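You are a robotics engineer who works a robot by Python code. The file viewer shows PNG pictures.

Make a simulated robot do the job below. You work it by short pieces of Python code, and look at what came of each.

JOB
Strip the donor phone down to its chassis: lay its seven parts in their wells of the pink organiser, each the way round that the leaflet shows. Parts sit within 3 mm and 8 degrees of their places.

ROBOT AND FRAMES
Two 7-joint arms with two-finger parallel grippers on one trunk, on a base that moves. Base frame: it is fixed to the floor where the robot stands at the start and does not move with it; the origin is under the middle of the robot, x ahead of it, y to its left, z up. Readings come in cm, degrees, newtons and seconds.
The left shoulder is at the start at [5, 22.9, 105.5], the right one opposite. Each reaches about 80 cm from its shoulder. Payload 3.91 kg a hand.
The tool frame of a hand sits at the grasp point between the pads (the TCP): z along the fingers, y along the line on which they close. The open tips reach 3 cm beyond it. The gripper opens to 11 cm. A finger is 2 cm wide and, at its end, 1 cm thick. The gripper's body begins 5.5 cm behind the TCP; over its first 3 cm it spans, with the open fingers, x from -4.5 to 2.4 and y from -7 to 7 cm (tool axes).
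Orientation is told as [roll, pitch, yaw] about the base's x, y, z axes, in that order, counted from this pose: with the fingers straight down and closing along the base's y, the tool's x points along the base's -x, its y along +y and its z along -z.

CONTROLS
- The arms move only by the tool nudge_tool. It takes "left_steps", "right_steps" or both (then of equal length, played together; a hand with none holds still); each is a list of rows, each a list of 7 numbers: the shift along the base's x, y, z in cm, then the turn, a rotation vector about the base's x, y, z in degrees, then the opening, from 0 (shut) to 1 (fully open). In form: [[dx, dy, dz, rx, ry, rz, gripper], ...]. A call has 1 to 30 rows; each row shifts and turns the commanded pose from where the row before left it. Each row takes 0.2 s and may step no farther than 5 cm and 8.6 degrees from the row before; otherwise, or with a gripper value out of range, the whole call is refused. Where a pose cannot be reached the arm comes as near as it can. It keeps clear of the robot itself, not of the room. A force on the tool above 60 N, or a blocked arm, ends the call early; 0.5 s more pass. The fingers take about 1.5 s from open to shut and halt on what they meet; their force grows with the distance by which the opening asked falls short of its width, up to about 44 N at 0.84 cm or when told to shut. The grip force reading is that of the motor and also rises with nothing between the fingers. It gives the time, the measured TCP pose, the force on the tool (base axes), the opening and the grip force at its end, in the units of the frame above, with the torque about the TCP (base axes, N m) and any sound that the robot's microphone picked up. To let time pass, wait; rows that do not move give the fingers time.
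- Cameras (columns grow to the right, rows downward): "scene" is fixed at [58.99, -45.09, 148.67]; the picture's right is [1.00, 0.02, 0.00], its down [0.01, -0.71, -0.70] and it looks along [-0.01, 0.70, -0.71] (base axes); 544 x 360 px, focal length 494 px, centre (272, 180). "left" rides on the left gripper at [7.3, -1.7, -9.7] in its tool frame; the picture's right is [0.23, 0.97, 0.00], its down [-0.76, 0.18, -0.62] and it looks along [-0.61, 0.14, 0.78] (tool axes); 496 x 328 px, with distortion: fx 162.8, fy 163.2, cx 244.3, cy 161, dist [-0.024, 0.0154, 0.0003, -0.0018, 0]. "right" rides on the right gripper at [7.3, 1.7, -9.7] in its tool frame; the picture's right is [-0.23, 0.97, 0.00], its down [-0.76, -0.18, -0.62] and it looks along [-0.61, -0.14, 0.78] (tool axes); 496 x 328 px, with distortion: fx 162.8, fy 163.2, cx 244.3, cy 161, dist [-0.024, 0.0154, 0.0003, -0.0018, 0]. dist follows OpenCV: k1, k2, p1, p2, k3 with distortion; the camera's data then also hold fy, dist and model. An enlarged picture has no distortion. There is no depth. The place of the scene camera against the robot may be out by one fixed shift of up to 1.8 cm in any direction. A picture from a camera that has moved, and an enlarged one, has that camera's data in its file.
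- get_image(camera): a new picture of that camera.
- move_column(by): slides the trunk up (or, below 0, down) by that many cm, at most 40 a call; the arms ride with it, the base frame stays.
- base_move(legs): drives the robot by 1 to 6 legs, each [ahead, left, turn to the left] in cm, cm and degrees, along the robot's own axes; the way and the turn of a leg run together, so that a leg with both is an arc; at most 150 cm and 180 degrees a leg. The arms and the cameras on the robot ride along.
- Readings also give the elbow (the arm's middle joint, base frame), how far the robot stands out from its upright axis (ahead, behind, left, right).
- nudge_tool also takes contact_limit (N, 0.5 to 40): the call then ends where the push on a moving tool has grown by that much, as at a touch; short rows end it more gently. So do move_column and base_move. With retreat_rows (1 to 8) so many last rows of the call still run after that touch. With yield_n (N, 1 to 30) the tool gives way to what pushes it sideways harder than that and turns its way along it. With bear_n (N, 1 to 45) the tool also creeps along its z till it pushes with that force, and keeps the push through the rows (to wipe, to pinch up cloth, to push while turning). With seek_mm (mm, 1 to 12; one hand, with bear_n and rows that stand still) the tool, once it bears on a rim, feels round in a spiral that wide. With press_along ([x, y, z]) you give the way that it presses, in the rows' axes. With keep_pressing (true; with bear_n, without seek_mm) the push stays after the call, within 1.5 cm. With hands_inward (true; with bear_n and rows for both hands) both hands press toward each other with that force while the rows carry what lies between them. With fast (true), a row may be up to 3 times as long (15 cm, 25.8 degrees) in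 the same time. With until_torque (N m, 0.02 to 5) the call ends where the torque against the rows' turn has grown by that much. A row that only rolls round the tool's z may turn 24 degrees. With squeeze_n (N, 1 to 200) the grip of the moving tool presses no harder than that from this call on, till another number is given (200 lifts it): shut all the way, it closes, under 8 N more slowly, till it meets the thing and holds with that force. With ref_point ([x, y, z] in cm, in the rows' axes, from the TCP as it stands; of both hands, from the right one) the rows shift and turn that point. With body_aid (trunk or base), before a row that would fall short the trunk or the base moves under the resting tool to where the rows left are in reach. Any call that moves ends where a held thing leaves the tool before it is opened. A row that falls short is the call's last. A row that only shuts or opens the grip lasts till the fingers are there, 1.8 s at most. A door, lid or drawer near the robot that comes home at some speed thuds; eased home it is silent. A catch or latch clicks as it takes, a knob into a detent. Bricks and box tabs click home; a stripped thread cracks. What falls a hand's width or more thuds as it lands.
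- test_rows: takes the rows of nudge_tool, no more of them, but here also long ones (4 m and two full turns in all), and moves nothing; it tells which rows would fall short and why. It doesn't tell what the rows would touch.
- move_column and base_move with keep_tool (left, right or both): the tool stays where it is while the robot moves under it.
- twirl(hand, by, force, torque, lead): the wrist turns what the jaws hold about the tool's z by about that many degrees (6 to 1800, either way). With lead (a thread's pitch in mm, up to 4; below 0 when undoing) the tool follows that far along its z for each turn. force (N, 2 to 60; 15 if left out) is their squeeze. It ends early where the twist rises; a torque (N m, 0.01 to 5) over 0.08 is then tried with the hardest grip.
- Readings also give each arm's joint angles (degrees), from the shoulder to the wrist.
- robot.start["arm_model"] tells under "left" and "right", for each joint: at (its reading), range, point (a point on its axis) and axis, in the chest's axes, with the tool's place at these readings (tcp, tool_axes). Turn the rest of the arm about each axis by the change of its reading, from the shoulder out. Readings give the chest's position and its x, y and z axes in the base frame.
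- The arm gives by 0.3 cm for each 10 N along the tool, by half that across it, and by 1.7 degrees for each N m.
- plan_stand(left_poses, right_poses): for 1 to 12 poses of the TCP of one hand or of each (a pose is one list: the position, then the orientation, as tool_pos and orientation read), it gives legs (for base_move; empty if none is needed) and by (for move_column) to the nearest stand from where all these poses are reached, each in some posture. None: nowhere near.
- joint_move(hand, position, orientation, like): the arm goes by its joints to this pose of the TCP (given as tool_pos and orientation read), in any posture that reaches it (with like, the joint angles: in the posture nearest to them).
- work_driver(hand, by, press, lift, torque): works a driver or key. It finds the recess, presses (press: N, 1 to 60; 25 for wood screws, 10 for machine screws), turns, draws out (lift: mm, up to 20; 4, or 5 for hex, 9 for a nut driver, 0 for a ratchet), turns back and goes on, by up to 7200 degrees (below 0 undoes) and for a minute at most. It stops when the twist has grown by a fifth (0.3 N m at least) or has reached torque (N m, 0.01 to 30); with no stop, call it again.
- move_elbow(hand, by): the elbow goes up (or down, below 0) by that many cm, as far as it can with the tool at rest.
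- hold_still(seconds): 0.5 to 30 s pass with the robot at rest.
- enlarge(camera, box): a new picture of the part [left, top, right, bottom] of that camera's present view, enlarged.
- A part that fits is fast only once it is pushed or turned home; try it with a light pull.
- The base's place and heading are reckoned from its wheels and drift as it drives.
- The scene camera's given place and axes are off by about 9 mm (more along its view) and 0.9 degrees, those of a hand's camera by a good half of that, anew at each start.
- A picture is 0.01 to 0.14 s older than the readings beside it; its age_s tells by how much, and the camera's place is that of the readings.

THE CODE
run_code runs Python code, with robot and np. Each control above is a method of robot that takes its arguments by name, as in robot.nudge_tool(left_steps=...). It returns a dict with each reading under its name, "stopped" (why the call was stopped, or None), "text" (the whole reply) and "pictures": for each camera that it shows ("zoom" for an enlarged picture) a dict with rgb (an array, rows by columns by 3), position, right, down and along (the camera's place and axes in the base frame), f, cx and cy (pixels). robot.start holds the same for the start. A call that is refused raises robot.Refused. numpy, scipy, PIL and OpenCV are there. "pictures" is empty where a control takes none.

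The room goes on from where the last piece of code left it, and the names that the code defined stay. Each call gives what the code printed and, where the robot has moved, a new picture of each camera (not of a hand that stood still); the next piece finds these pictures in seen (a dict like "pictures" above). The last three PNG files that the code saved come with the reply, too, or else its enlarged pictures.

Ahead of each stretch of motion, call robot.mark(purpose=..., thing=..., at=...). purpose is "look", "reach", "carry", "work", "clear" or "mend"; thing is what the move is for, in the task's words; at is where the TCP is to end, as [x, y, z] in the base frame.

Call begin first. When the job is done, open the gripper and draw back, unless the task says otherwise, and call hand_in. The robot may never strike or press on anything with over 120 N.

Request:
begin()

```text
The code runs in /workdir/runs/start0.
t: 0.0
left_tool_pos: [50.78, 16.45, 109.48]
left_orientation: [0.0, 0.0, 0.0]
left_wrist_force: [0.3, 0.2, -0.3]
left_wrist_torque: [0.0, -0.01, -0.02]
left_grip_width: 11.02
left_finger_force: 0.0
left_joint angles: [111.8, 28.0, -81.5, 72.2, -76.4, 113.2, -131.5]
left_elbow: [31.17, 35.49, 116.35]
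right_tool_pos: [39.35, -13.7, 104.95]
right_orientation: [0.0, 0.0, -0.1]
right_wrist_force: [-0.5, -0.7, -0.2]
right_wrist_torque: [-0.02, 0.0, -0.01]
right_grip_width: 11.01
right_finger_force: 0.1
right_joint angles: [99.4, 35.3, -66.6, 105.7, -73.4, 115.2, -104.2]
right_elbow: [30.88, -39.31, 110.62]
trunk travel left (down, up): [-27.5, 22.8]
robot x, y, heading: [0.16, 0.33, -0.3]
stands out: [55.6, 29.5, 42.4, 46.1]
chest position: [0.03, -0.04, 105.44]
chest axes: [[1.0, 0.0, 0.0], [0.0, 1.0, 0.0], [0.0, 0.0, 1.0]]
at 0 s; pictures: scene, right, left
```

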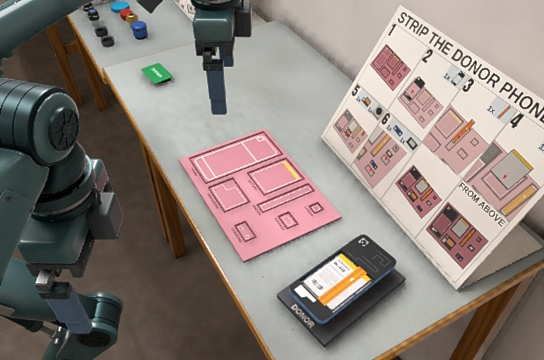

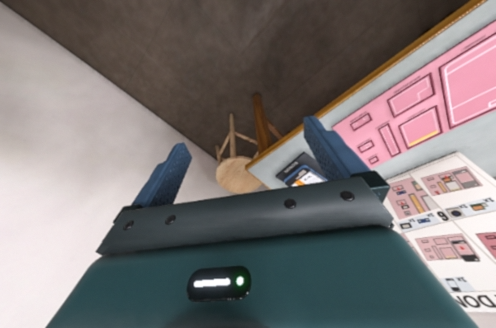

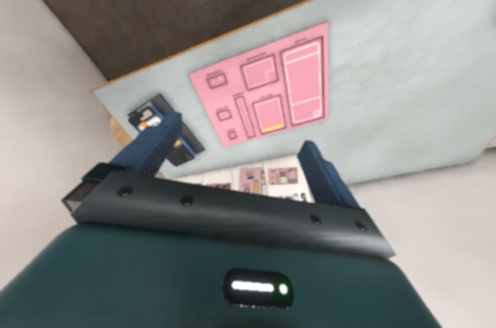

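```python
from PIL import Image
import cv2
print(robot.start.keys())
for k,v in robot.start['pictures'].items():
    print(k,{a:b for a,b in v.items() if a!='rgb'})
def save(p,name,s=1):
    im=Image.fromarray(p['rgb'] if isinstance(p,dict) else p)
    if s!=1: im=im.resize((int(im.width*s),int(im.height*s)),Image.LANCZOS)
    im.save(name)
r=robot.enlarge(camera='scene',box=[310,0,544,290])
print(r['text']); 
z=r['pictures']['zoom']; print(z['rgb'].shape,{a:b for a,b in z.items() if a!='rgb'})
save(z,'a.png')
z2=robot.enlarge(camera='scene',box=[170,120,350,270])['pictures']['zoom']; save(z2,'b.png')
z3=robot.enlarge(camera='scene',box=[270,225,415,355])['pictures']['zoom']; save(z3,'c.png')
```

```text
dict_keys(['stopped', 'text', 't', 'left_tool_pos', 'left_orientation', 'left_wrist_force', 'left_wrist_torque', 'left_grip_width', 'left_finger_force', 'left_joint angles', 'left_elbow', 'right_tool_pos', 'right_orientation', 'right_wrist_force', 'right_wrist_torque', 'right_grip_width', 'right_finger_force', 'right_joint angles', 'right_elbow', 'trunk travel left (down, up)', 'robot x, y, heading', 'stands out', 'chest position', 'chest axes', 'pictures', 'arm_model'])
scene {'position': array([ 58.99, -45.09, 148.67]), 'right': array([0.9999, 0.0172, 0.    ]), 'down': array([ 0.0122, -0.7131, -0.701 ]), 'along': array([-0.012 ,  0.7009, -0.7132]), 'f': 494.5, 'cx': 272.0, 'cy': 180.0, 'age_s': 0.102}
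right {'position': array([ 32.09, -11.9 , 114.53]), 'right': array([2.255e-01, 9.743e-01, 1.000e-04]), 'down': array([ 0.7616, -0.1765,  0.6236]), 'along': array([ 0.6076, -0.1405, -0.7817]), 'f': 162.8, 'cx': 244.3, 'cy': 161.0, 'fy': 163.2, 'dist': array([-0.024 ,  0.0154,  0.0003, -0.0018,  0.    ]), 'model': 'radial', 'age_s': 0.075}
left {'position': array([ 43.47,  14.69, 119.3 ]), 'right': array([-2.274e-01,  9.738e-01, -6.000e-04]), 'down': array([0.7616, 0.1782, 0.623 ]), 'along': array([ 0.6068,  0.1411, -0.7822]), 'f': 162.8, 'cx': 244.3, 'cy': 161.0, 'fy': 163.2, 'dist': array([-0.024 ,  0.0154,  0.0003, -0.0018,  0.    ]), 'model': 'radial', 'age_s': 0.083}
1.24 times; it has an f, cx and cy of its own
(360, 544, 3) {'position': array([ 58.99, -45.09, 148.67]), 'right': array([0.9999, 0.0172, 0.    ]), 'down': array([ 0.0122, -0.7131, -0.701 ]), 'along': array([-0.012 ,  0.7009, -0.7132]), 'f': 613.9, 'cx': 206.3, 'cy': 223.4, 'age_s': 0.102}
at 0 s; pictures: a.png, b.png, c.png
```

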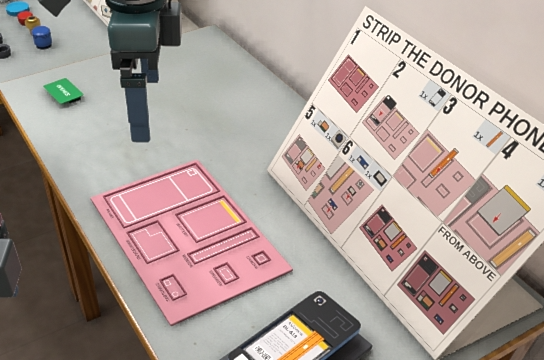

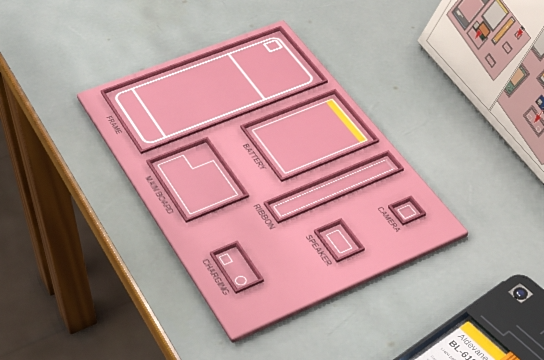

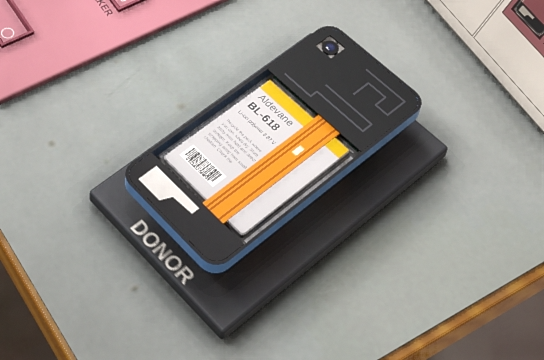

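```python
def zoom(cam,box,name=None,s=1):
    z=robot.enlarge(camera=cam,box=box)['pictures']['zoom']
    if name: save(z,name,s)
    return z
zoom('scene',[355,15,475,135],'a.png',2)
zoom('scene',[420,80,544,200],'b.png',2)
zoom('scene',[315,80,425,190],'c.png',2)
```

```text
at 0 s; pictures: a.png, b.png, c.png
```

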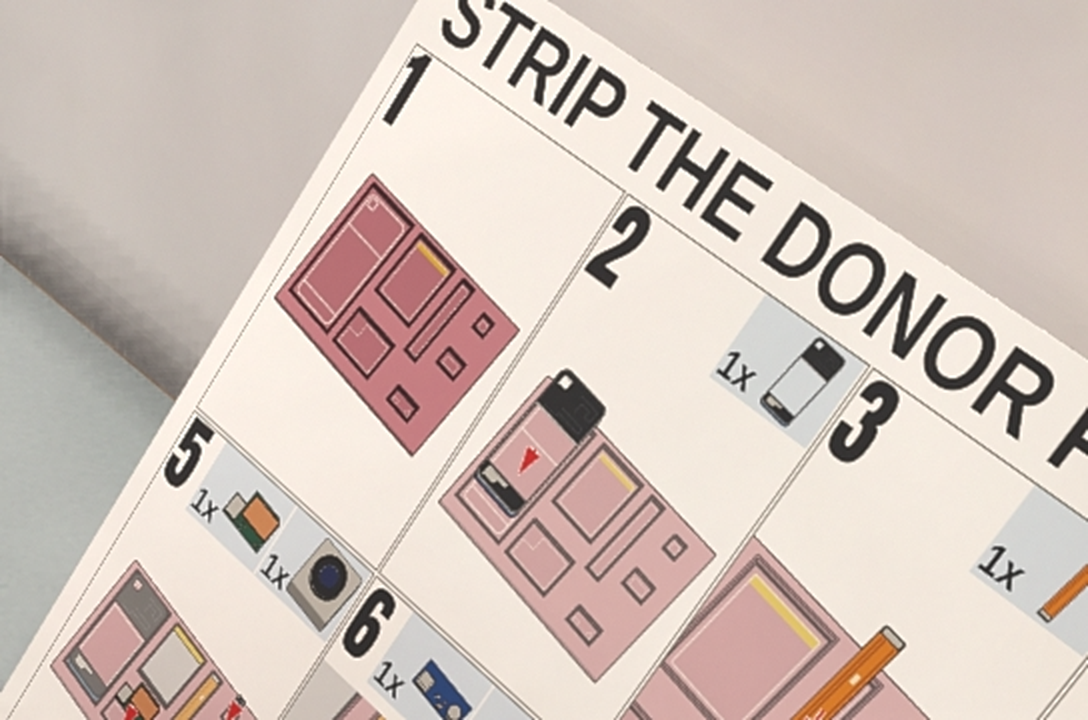

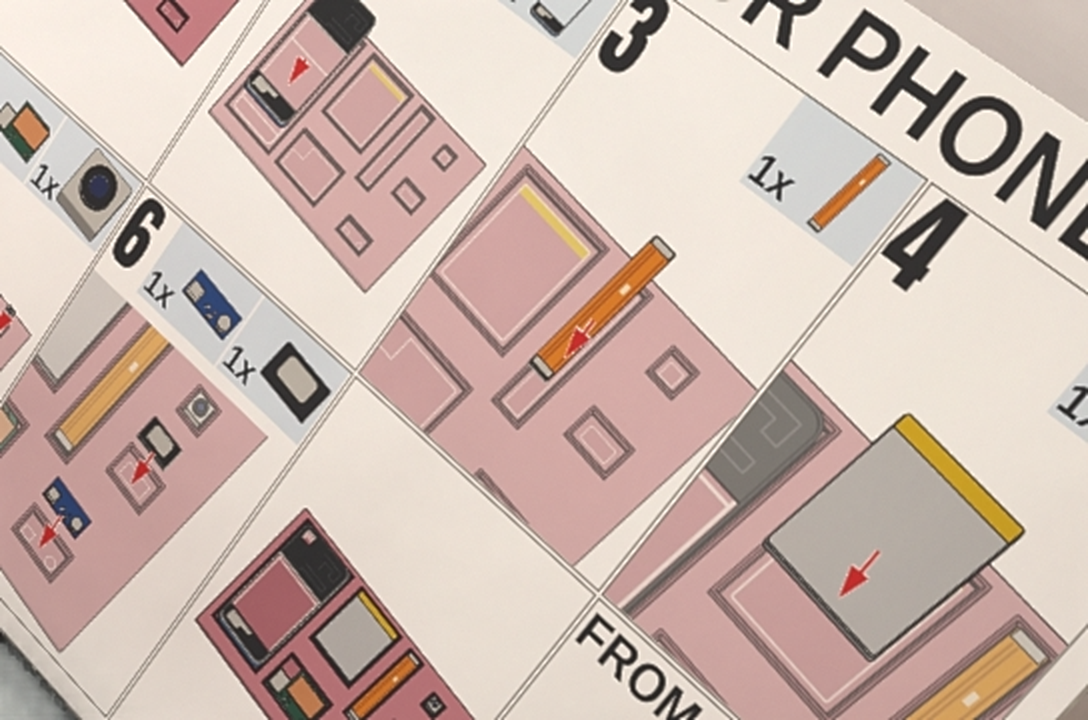

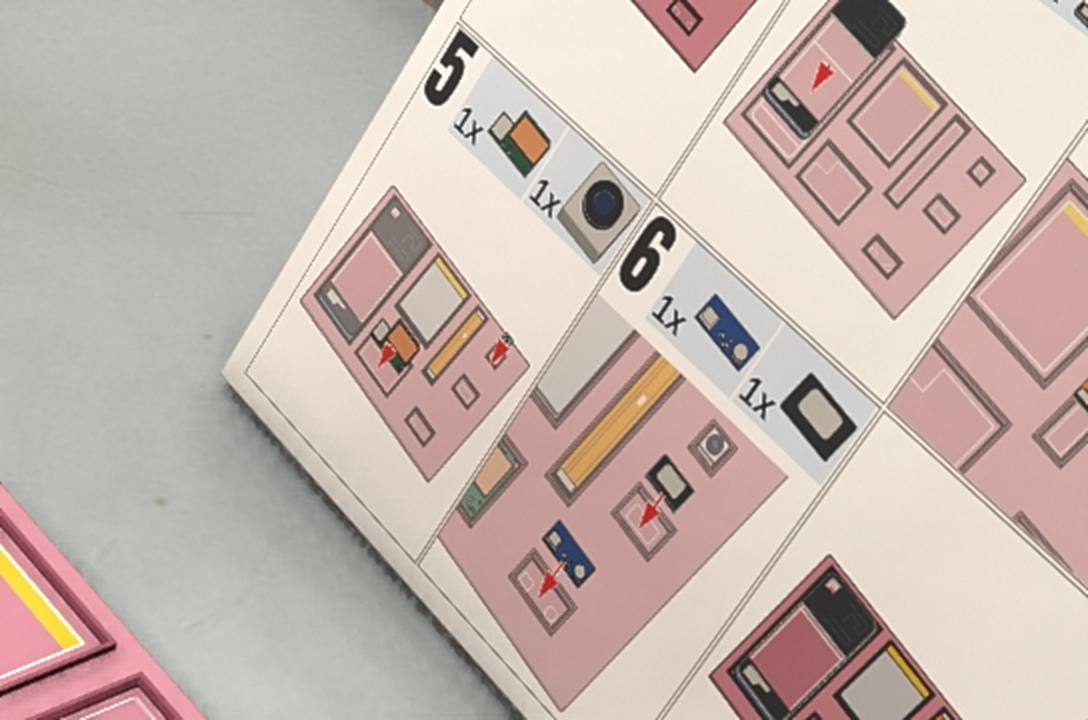

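```python
zoom('scene',[380,155,470,225],'a.png',2)
zoom('scene',[410,195,510,275],'b.png',2)
zoom('scene',[310,225,410,320],'c.png',2)
```

```text
at 0 s; pictures: a.png, b.png, c.png
```

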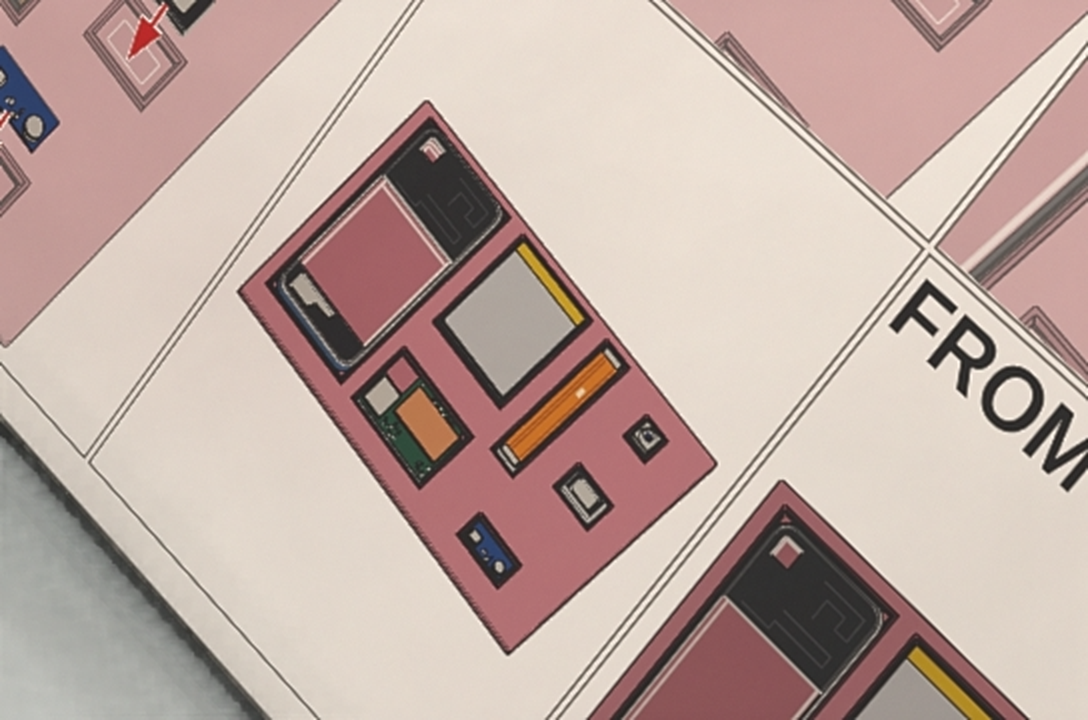

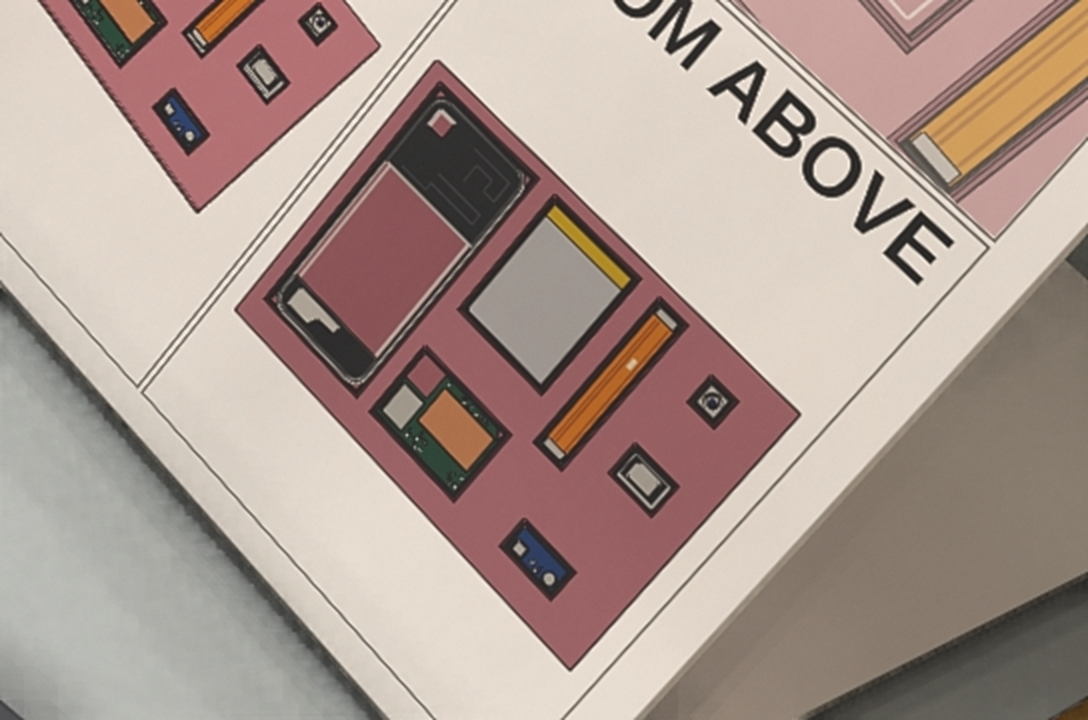

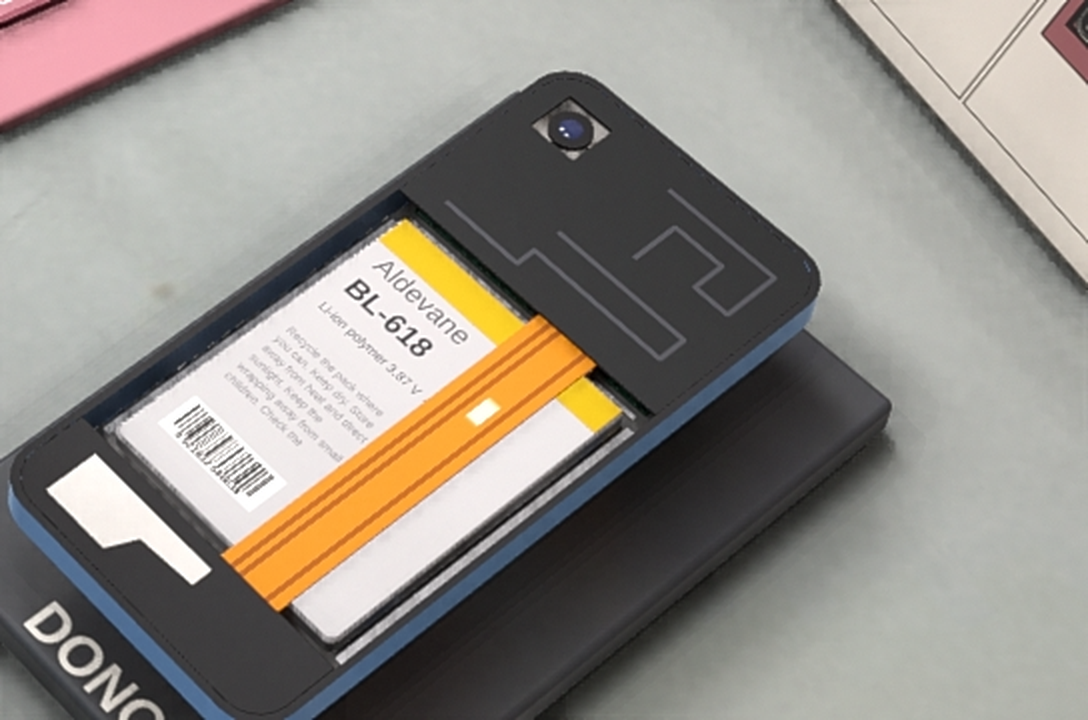

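```python
zl=zoom('left',[180,10,340,160],'a.png',2)
zl2=zoom('left',[110,80,220,175],'b.png',2)
zr=zoom('right',[255,130,355,200],'c.png',2)
for z in (zl,zl2,zr): print({a:b for a,b in z.items() if a!='rgb'})
```

```text
{'position': array([ 43.47,  14.69, 119.3 ]), 'right': array([-2.274e-01,  9.738e-01, -6.000e-04]), 'down': array([0.7616, 0.1782, 0.623 ]), 'along': array([ 0.6068,  0.1411, -0.7822]), 'f': 349.1, 'cx': 213.2, 'cy': 326.4, 'age_s': 0.083}
{'position': array([ 43.47,  14.69, 119.3 ]), 'right': array([-2.274e-01,  9.738e-01, -6.000e-04]), 'down': array([0.7616, 0.1782, 0.623 ]), 'along': array([ 0.6068,  0.1411, -0.7822]), 'f': 553.6, 'cx': 518.6, 'cy': 276.6, 'age_s': 0.083}
{'position': array([ 32.09, -11.9 , 114.53]), 'right': array([2.255e-01, 9.743e-01, 1.000e-04]), 'down': array([ 0.7616, -0.1765,  0.6236]), 'along': array([ 0.6076, -0.1405, -0.7817]), 'f': 747.9, 'cx': -34.1, 'cy': 143.8, 'age_s': 0.075}
at 0 s; pictures: a.png, b.png, c.png
```

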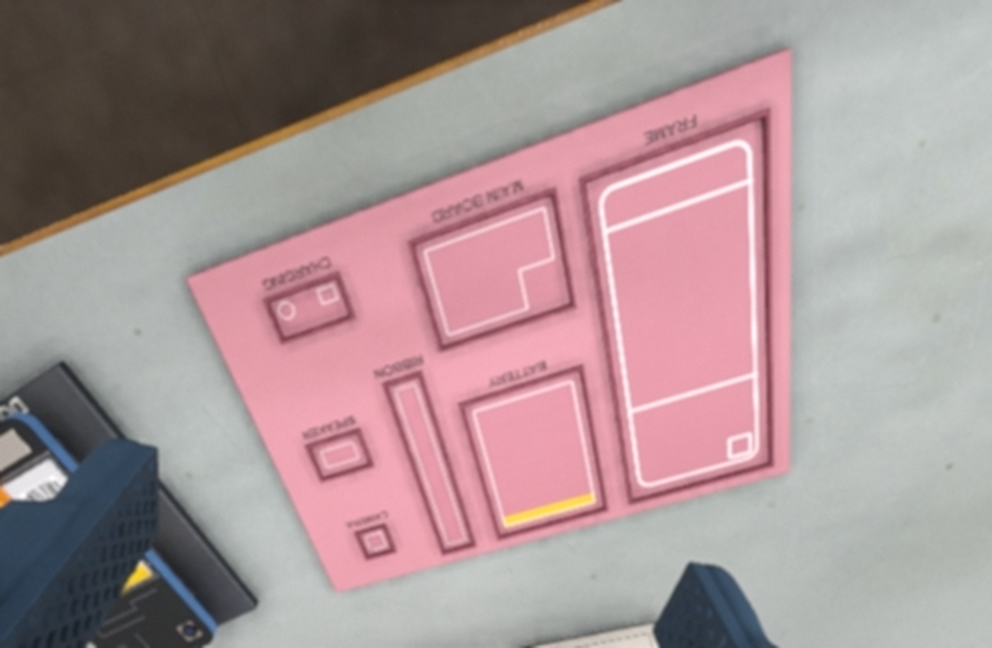

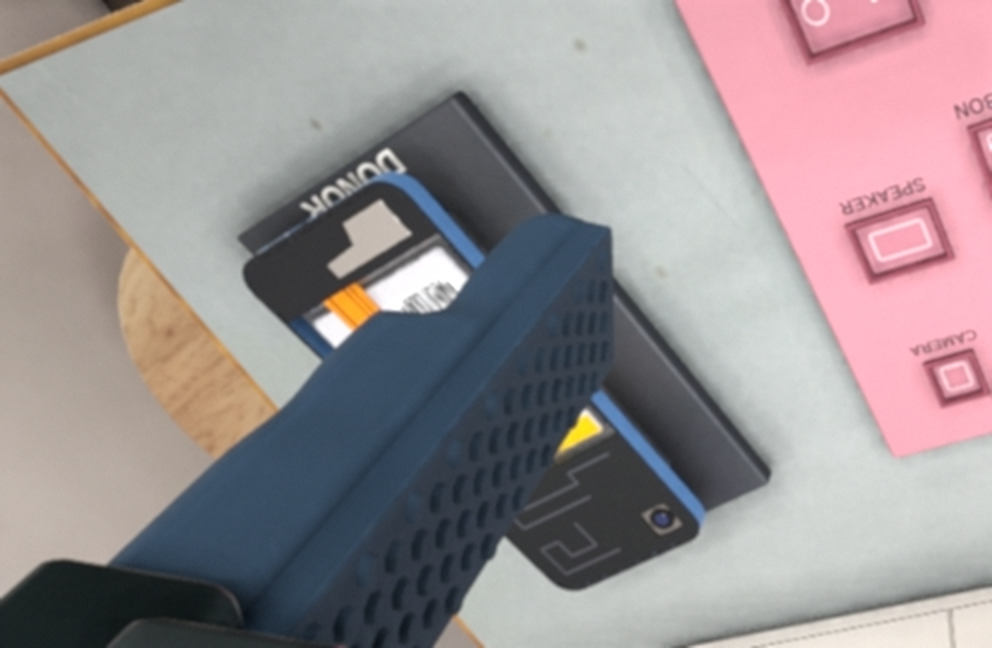

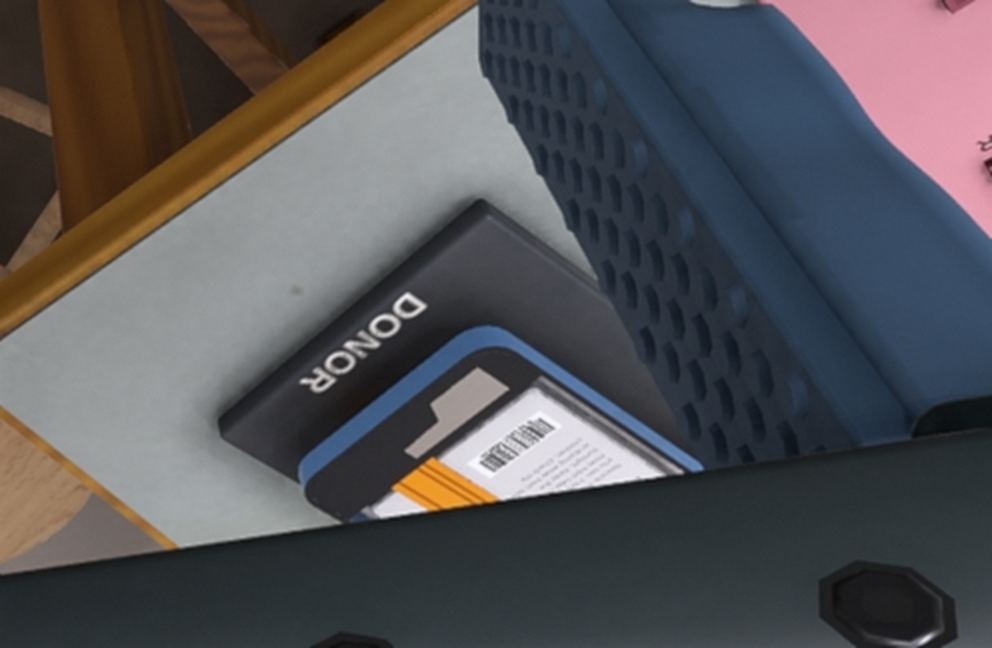

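```python
def ray(p,u,v):
    if 'dist' in p and p.get('dist') is not None:
        K=np.array([[p['f'],0,p['cx']],[0,p.get('fy',p['f']),p['cy']],[0,0,1]])
        x,y=cv2.undistortPoints(np.array([[[u,v]]],float),K,np.array(p['dist'],float))[0,0]
    else:
        x=(u-p['cx'])/p['f']; y=(v-p['cy'])/p.get('fy',p['f'])
    d=p['along']+x*p['right']+y*p['down']
    return np.array(p['position'],float),d/np.linalg.norm(d)
def tri(*obs):
    A=np.zeros((3,3));b=np.zeros(3);rs=[]
    for p,u,v in obs:
        o,d=ray(p,u,v);M=np.eye(3)-np.outer(d,d);A+=M;b+=M@o;rs.append((o,M))
    X=np.linalg.solve(A,b)
    return X,[round(float(np.linalg.norm(M@(X-o))),2) for o,M in rs]
def onz(p,u,v,z):
    o,d=ray(p,u,v); return o+d*(z-o[2])/d[2]
def proj(p,X):
    d=np.asarray(X,float)-p['position']; 
    x=d@p['right']/(d@p['along']); y=d@p['down']/(d@p['along'])
    if p.get('dist') is not None:
        k1,k2,p1,p2,k3=p['dist']; r2=x*x+y*y; s=1+k1*r2+k2*r2*r2+k3*r2**3
        x,y=x*s+2*p1*x*y+p2*(r2+2*x*x), y*s+p1*(r2+2*y*y)+2*p2*x*y
    return np.array([p['cx']+p['f']*x,p['cy']+p.get('fy',p['f'])*y])
np.set_printoptions(precision=2,suppress=True,linewidth=150)
for n,a,b in [('A',(79,96),(790,48)),('B',(283,22),(789,470)),('C',(467,235),(337,590)),('D',(233,339),(189,279))]:
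    print(n,*tri((z2,*a),(zl,b[0]/2,b[1]/2)))
# phone
print('lens',*tri((z3,330,48),(zl2,662/2,518/2)))
print('sticker',*tri((z3,157,167),(zl2,380/2,200/2),(zr,477/2,368/2)))
print('sticker',*tri((z3,139,180),(zl2,411/2,234/2),(zr,508/2,386/2)))
print('sticker',*tri((z3,139,180),(zl2,380/2,200/2),(zr,477/2,368/2)))
print('sticker',*tri((z3,157,167),(zl2,411/2,234/2),(zr,508/2,386/2)))
print('base corner',*tri((z3,90,193),(zl2,459/2,93/2),(zr,482/2,200/2)))
print('base corner',*tri((z3,224,330),(zl2,238/2,237/2),(zr,219/2,421/2)))
zr2=zoom('right',[330,20,496,170],'a.png',2)
zoom('scene',[270,260,360,350],'b.png',2)
zoom('scene',[0,0,272,180],'c.png',2)
```

```text
A [38.18 30.3  77.59] [0.12, 0.12]
B [56.03 40.99 77.57] [0.24, 0.24]
C [71.   14.61 78.3 ] [0.21, 0.21]
D [53.43  4.25 78.62] [0.12, 0.12]
lens [73.52  5.72 82.54] [0.17, 0.17]
sticker [62.37 -3.44 83.26] [0.35, 0.52, 0.2]
sticker [62.51 -3.04 83.24] [1.26, 0.54, 0.84]
sticker [61.95 -3.67 83.26] [0.52, 0.21, 0.54]
sticker [62.95 -2.8  83.21] [0.5, 0.18, 0.51]
base corner [59.23 -2.37 79.5 ] [0.41, 0.19, 0.43]
base corner [ 66.41 -10.69  79.56] [0.34, 0.02, 0.35]
at 0 s; pictures: a.png, b.png, c.png
```

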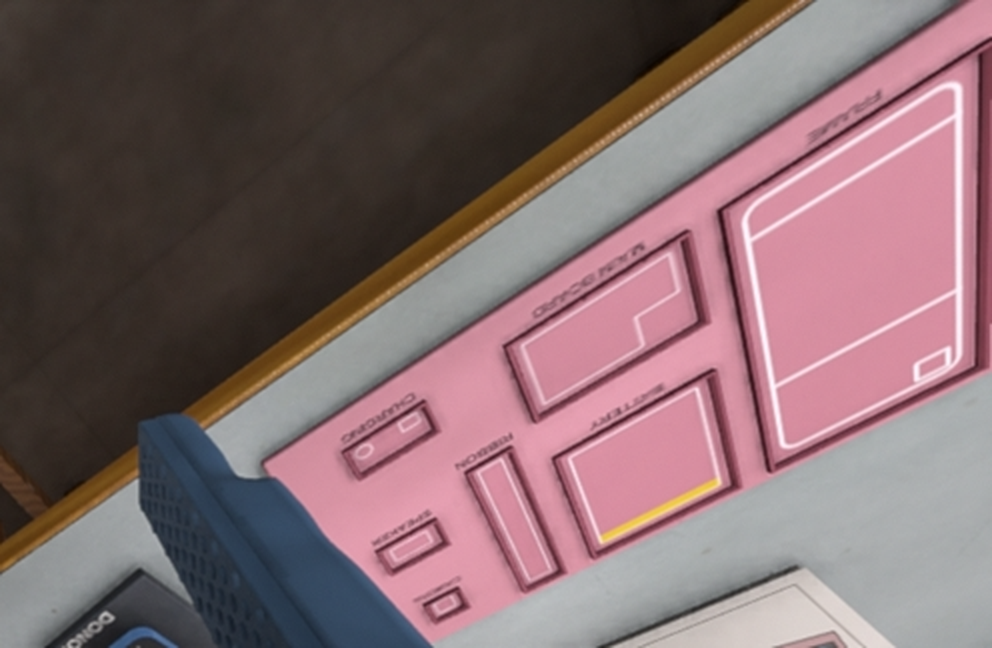

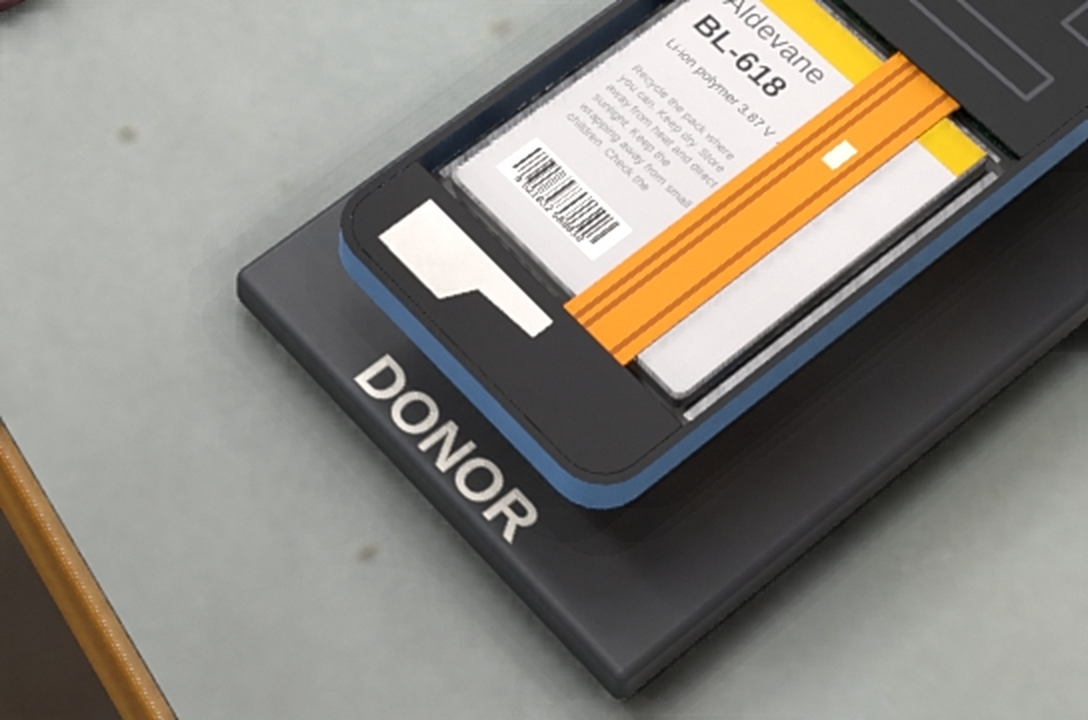

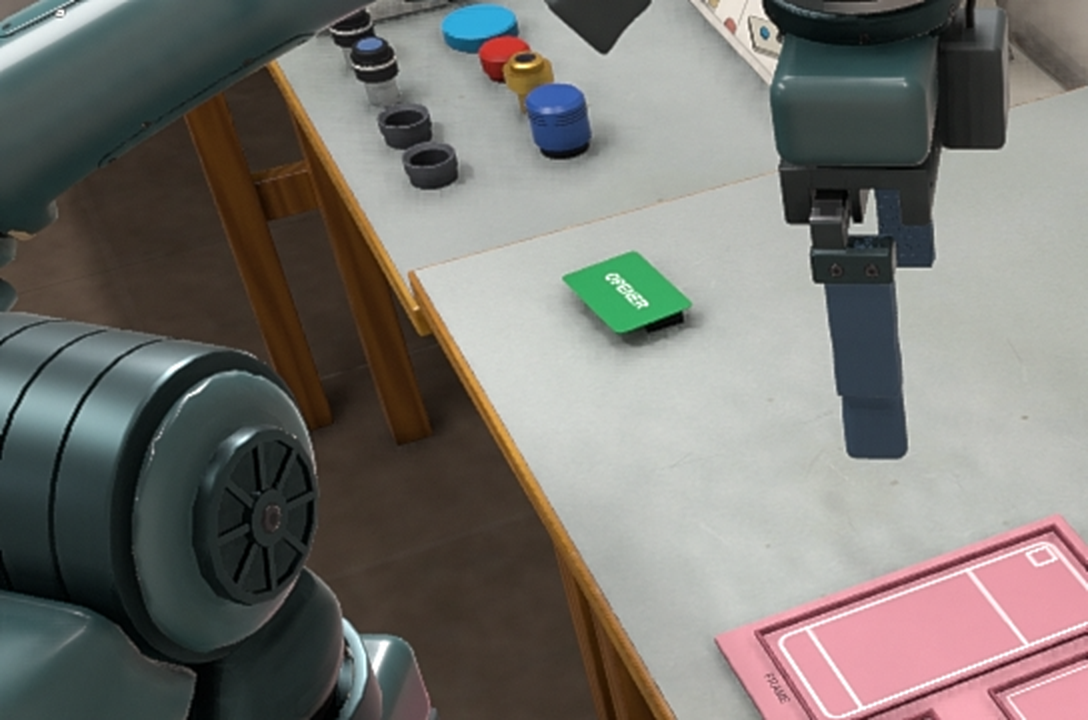

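```python
import json
am=robot.start['arm_model']
for h in ('left',):
    print(json.dumps(am[h],default=lambda o:o.tolist()))
P=[[69,-0.5,85.5,0,0,41],[69,-0.5,92,0,0,41],[74,5,85,0,0,41],[64,-6,85,0,0,41],[50,31,81.5,0,0,30],[66,17,81.5,0,0,30],[54,11,81.5,0,0,30]]
for kw in ({'left_poses':P},{'right_poses':P}):
    r=robot.plan_stand(**kw); print(r['text'])
P2=[[69,-0.5,85.5,0,0,-49],[74,5,85,0,0,-49],[64,-6,85,0,0,-49],[50,31,81.5,0,0,-60],[66,17,81.5,0,0,-60],[54,11,81.5,0,0,-60]]
for kw in ({'left_poses':P2},{'right_poses':P2}):
    r=robot.plan_stand(**kw); print(r['text'])
r=robot.test_rows(left_steps=[[18.2,-17,-15,0,0,41,1],[0,0,-9,0,0,0,1],[5,5,0,0,0,0,1],[-10,-11,0,0,0,0,1],[-14,37,0,0,0,-11,1]]); print(r['text'])
```

```text
{"at": [111.76, 27.99, -81.5, 72.19, -76.36, 113.22, -131.49], "range": [[-66.0, 170.0], [-23.0, 147.0], [-147.0, 147.0], [2.0, 144.0], [-164.0, 164.0], [-115.0, 115.0], [-172.0, 172.0]], "point": [[5.0, 16.46, 0.0], [5.0, 22.9, 0.0], [12.63, 27.26, 3.05], [31.18, 35.7, 10.77], [38.35, 30.52, 14.99], [50.78, 16.49, 23.04], [50.78, 16.49, 17.54]], "axis": [[0.0, -1.0, 0.0], [-0.3708, 0.0, 0.9287], [-0.8201, -0.4692, -0.3274], [0.4311, -0.1306, -0.8928], [-0.609, 0.688, -0.3947], [0.7486, 0.663, 0.0005], [-0.0007, 0.0001, 1.0]], "slides": [false, false, false, false, false, false, false], "tcp": [50.79, 16.49, 4.04], "tool_axes": [[-1.0, -0.0007, -0.0007], [-0.0007, 1.0, -0.0001], [0.0007, -0.0001, -1.0]]}
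legs: [[22.5, -7.5, 0.0]]
by: 0.0
legs: [[15.0, 15.0, 0.0], [0.0, 0.0, 15.0]]
by: 0.0
legs: [[22.5, -7.5, 0.0]]
by: 0.0
legs: [[15.0, 15.0, 0.0], [0.0, 0.0, 15.0]]
by: 0.0
left hand would fall short: row 1, 2, 3, 4, 5 (row 1: the arm is stretched; short by 11.0 cm and 16.0 degrees; another posture of the arm reaches the last pose; with body_aid the robot looks for a place from which the rows are in reach)
at 0 s; pictures: scene
```

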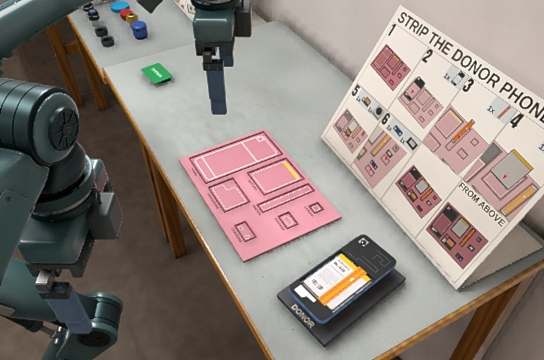

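```python
def mosaic(cam,box,mag=6):
    W,H=(544,360) if cam=='scene' else (496,328)
    w,h=W/mag,H/mag
    l,t,r_,b=box
    nx=max(1,int(np.ceil((r_-l-w)/(w*0.85)))+1); ny=max(1,int(np.ceil((b-t-h)/(h*0.85)))+1)
    xs=np.linspace(l,r_-w,nx) if nx>1 else [(l+r_-w)/2]; ys=np.linspace(t,b-h,ny) if ny>1 else [(t+b-h)/2]
    out=[]
    for y in ys:
        for x in xs:
            x=min(max(x,0),W-w); y=min(max(y,0),H-h)
            out.append(robot.enlarge(camera=cam,box=[float(x),float(y),float(x+w),float(y+h)])['pictures']['zoom'])
    return out
def sample(view,X,pose=None):
    # X (...,3) world points ; pose optional (position,R[right,down,along] as columns)
    p=view[0]
    o,R=pose if pose is not None else (p['position'],np.c_[p['right'],p['down'],p['along']])
    d=(X-o)@R; x=d[...,0]/d[...,2]; y=d[...,1]/d[...,2]
    out=np.zeros(X.shape[:2]+(3,),np.uint8); best=np.full(X.shape[:2],-1.0)
    for p in view:
        H,W=p['rgb'].shape[:2]
        u=p['cx']+p['f']*x; v=p['cy']+p.get('fy',p['f'])*y
        m=np.minimum(np.minimum(u,W-u),np.minimum(v,H-v)); m[d[...,2]<=0]=-1
        k=(m>best)&(m>0.5)
        if not k.any(): continue
        im=cv2.remap(p['rgb'],(u-0.5).astype(np.float32),(v-0.5).astype(np.float32),cv2.INTER_CUBIC)
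        out[k]=im[k]; best[k]=m[k]
    return out
def grid(c,yaw,z,wa,wb,res):
    # picture: up = direction yaw, right = yaw-90
    a=np.radians(yaw); up=np.array([np.cos(a),np.sin(a),0]); rt=np.array([np.sin(a),-np.cos(a),0])
    W,H=int(round(wa*res)),int(round(wb*res))
    s=(np.arange(W)+.5)/res-wa/2; t=wb/2-(np.arange(H)+.5)/res
    return np.array([c[0],c[1],z])+s[None,:,None]*rt+t[:,None,None]*up
S0=mosaic('scene',[170,120,420,355])
L0=mosaic('left',[110,10,340,175],4)
R0=mosaic('right',[260,20,496,200],4)
print(len(S0),len(L0),len(R0))
G=grid((54.6,22.5),30.3,78,34,24,35)
save(sample(S0,G),'a.png'); save(sample(L0,G),'b.png')
save(sample(S0,grid((69,-0.5),41,83,14,20,50)),'c.png')
sc=robot.start['pictures']['scene']
print('edge',[onz(sc,u,v,77.8) for u,v in [(104,68),(140,136),(270,358)]],'leaflet',[onz(sc,u,v,77.8) for u,v in [(321,139),(457,290)]])
```

```text
20 9 9
edge [array([13.68, 64.4 , 77.8 ]), array([28.5 , 37.64, 77.8 ]), array([ 58.13, -12.49,  77.8 ])] leaflet [array([68.3 , 37.32, 77.8 ]), array([88.74, -0.35, 77.8 ])]
at 0 s; pictures: a.png, b.png, c.png
```

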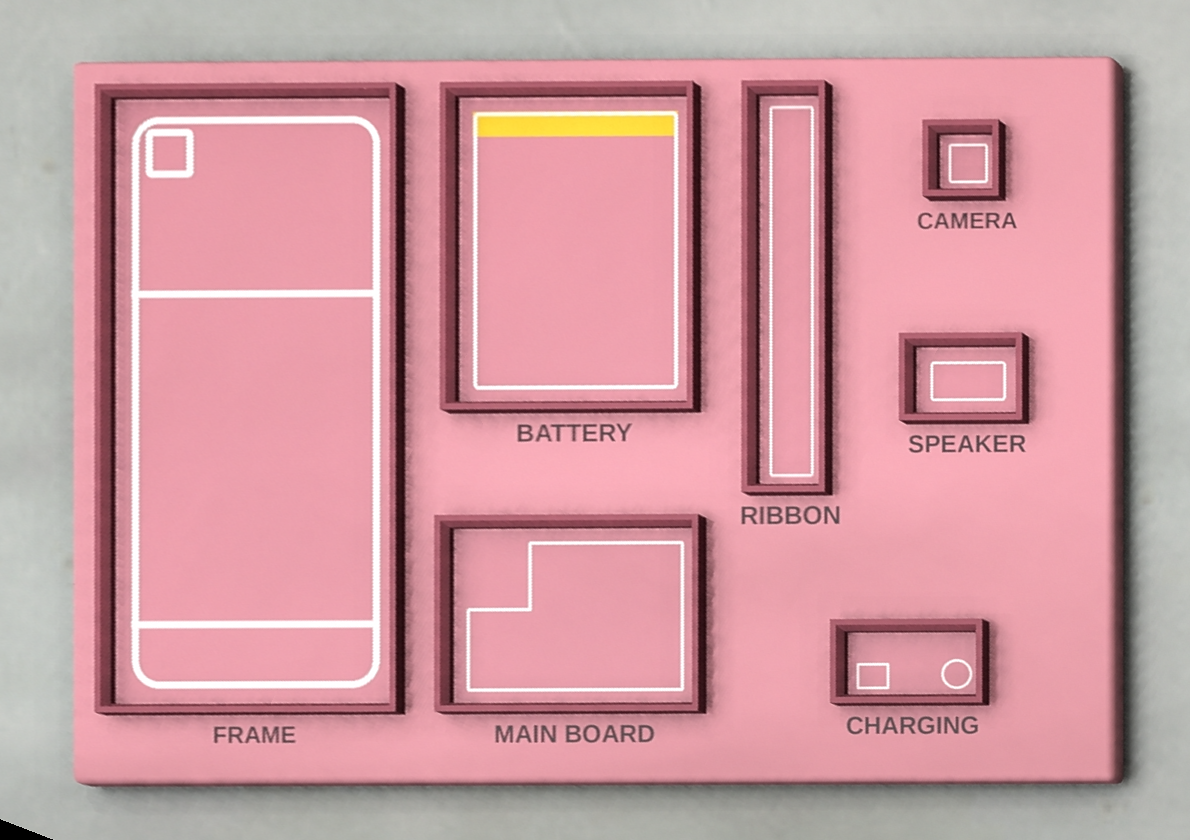

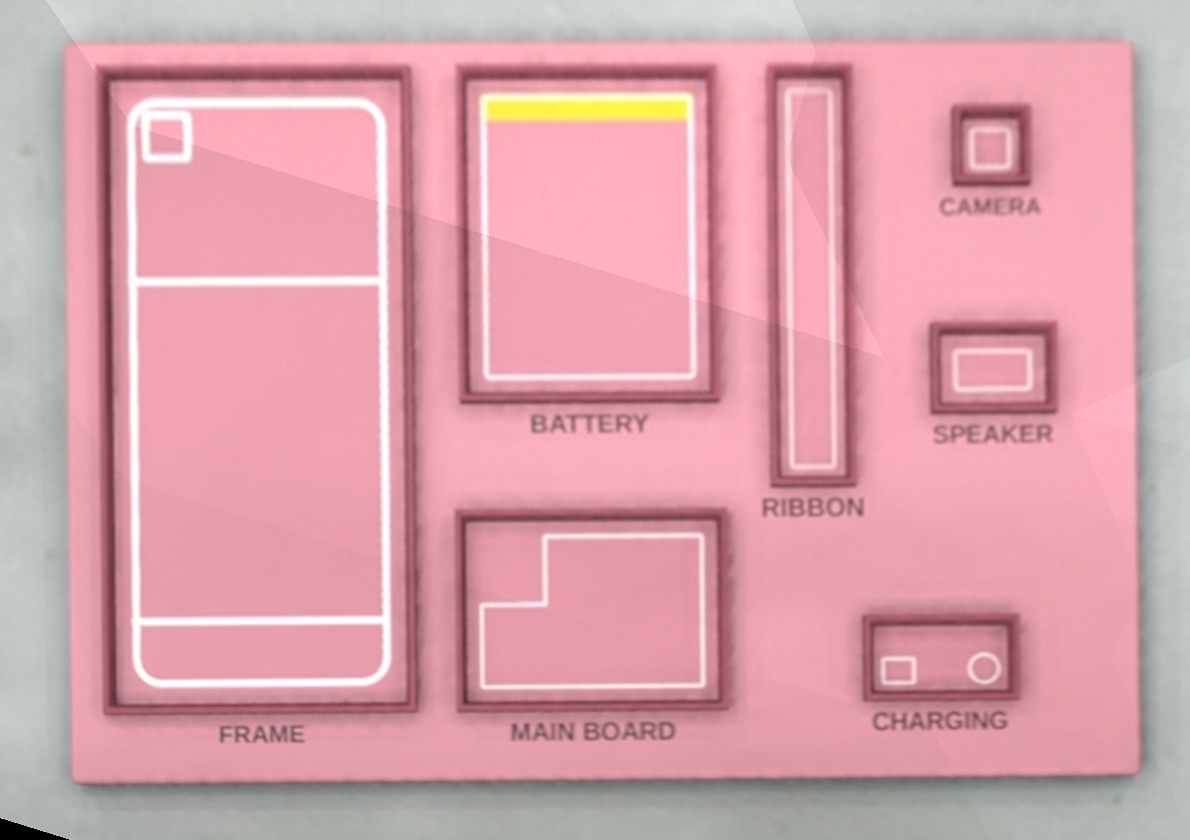

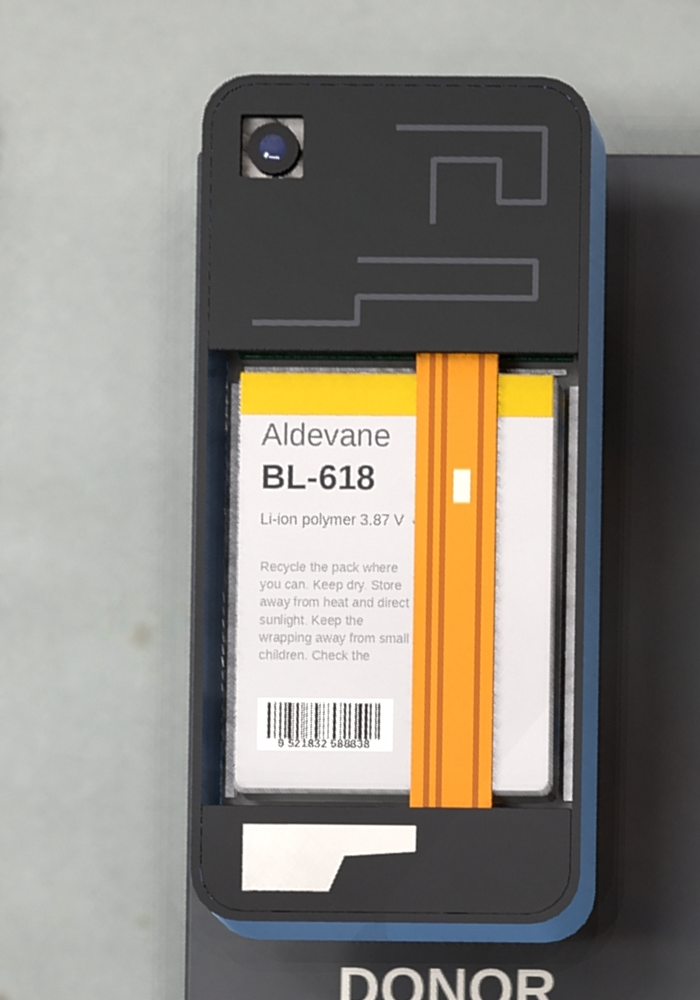

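```python
LOG=[]
def show(r,h='right'):
    print('t',r['t'],'stopped',r['stopped'],'| pos',r[h+'_tool_pos'],'ori',r[h+'_orientation'],'F',r[h+'_wrist_force'],'T',r[h+'_wrist_torque'],'w',r[h+'_grip_width'],'gf',r[h+'_finger_force'],'q',r[h+'_joint angles'])
    LOG.append({k:v for k,v in r.items() if k!='pictures'})
robot.mark(purpose='reach',thing='donor phone',at=[49.8,12.6,105.0])
r=robot.base_move(legs=[[10.3,2.4,30.5]])
print(r['text']); show(r)
```

```text
t: 2.0
left_tool_pos: [44.91, 44.8, 109.52]
left_orientation: [0.0, 0.0, 30.3]
left_wrist_force: [0.7, -1.1, 0.5]
left_wrist_torque: [0.02, 0.0, 0.02]
left_grip_width: 11.02
left_finger_force: 0.0
left_joint angles: [111.8, 28.0, -81.5, 72.2, -76.3, 113.2, -131.5]
left_elbow: [17.99, 51.49, 115.93]
right_tool_pos: [50.1, 13.06, 104.93]
right_orientation: [0.0, 0.1, 30.3]
right_wrist_force: [-1.0, 0.5, 0.1]
right_wrist_torque: [0.0, 0.0, 0.02]
right_grip_width: 11.01
right_finger_force: 0.1
right_joint angles: [99.5, 35.2, -66.6, 105.7, -73.4, 115.2, -104.2]
right_elbow: [55.71, -13.42, 110.48]
trunk travel left (down, up): [-27.5, 22.8]
robot x, y, heading: [9.27, 5.2, 30.2]
stands out: [55.6, 29.5, 42.4, 46.1]
chest position: [9.17, 4.95, 105.52]
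chest axes: [[0.8635, 0.5043, 0.0], [-0.5043, 0.8635, 0.0001], [0.0001, -0.0001, 1.0]]
t 2.0 stopped None | pos [50.1, 13.06, 104.93] ori [0.0, 0.1, 30.3] F [-1.0, 0.5, 0.1] T [0.0, 0.0, 0.02] w 11.01 gf 0.1 q [99.5, 35.2, -66.6, 105.7, -73.4, 115.2, -104.2]
at 2 s; pictures: scene, right, left
```

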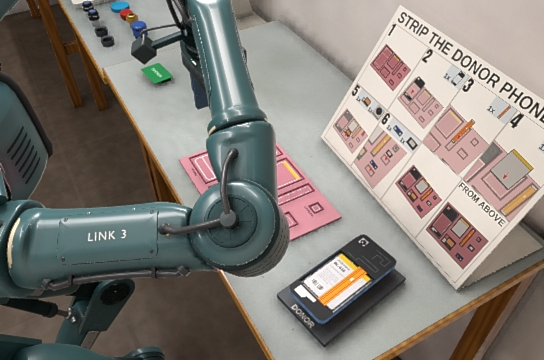

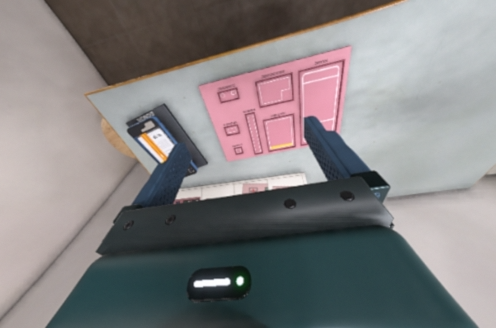

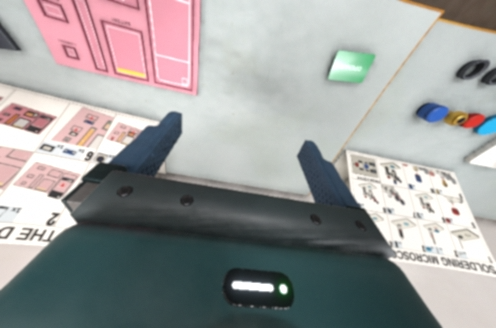

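```python
from scipy.spatial.transform import Rotation as Rot
R00=np.diag([-1.,1,-1])
def toolR(ori): return Rot.from_euler('xyz',ori,degrees=True).as_matrix()@R00
cur=r
R1=mosaic('right',[110,35,360,180],6)
L1=mosaic('left',[0,0,210,110],4)
fl=zoom('right',[140,130,222,185],'a.png',2); fr=zoom('right',[285,105,367,160],'b.png',2)
def tool2w(st,p,h='right'): return np.array(st[h+'_tool_pos'])+toolR(st[h+'_orientation'])@np.array(p,float)
for z,s in((fl,-1),(fr,1)):
    for x in(-1,1):
        for dy in (0,1):
            print(s,x,dy,2*proj(z,tool2w(cur,[x,s*(5.505+dy),3])))
zoom('left',[0,80,170,250],'c.png',2)
```

```text
-1 -1 0 [626.86 342.41]
-1 -1 1 [517.41 363.45]
-1 1 0 [518.04 144.57]
-1 1 1 [400.75 169.21]
1 -1 0 [258.13 379.4 ]
1 -1 1 [394.11 353.25]
1 1 0 [259.66 136.29]
1 1 1 [408.23 105.09]
at 2 s; pictures: a.png, b.png, c.png
```

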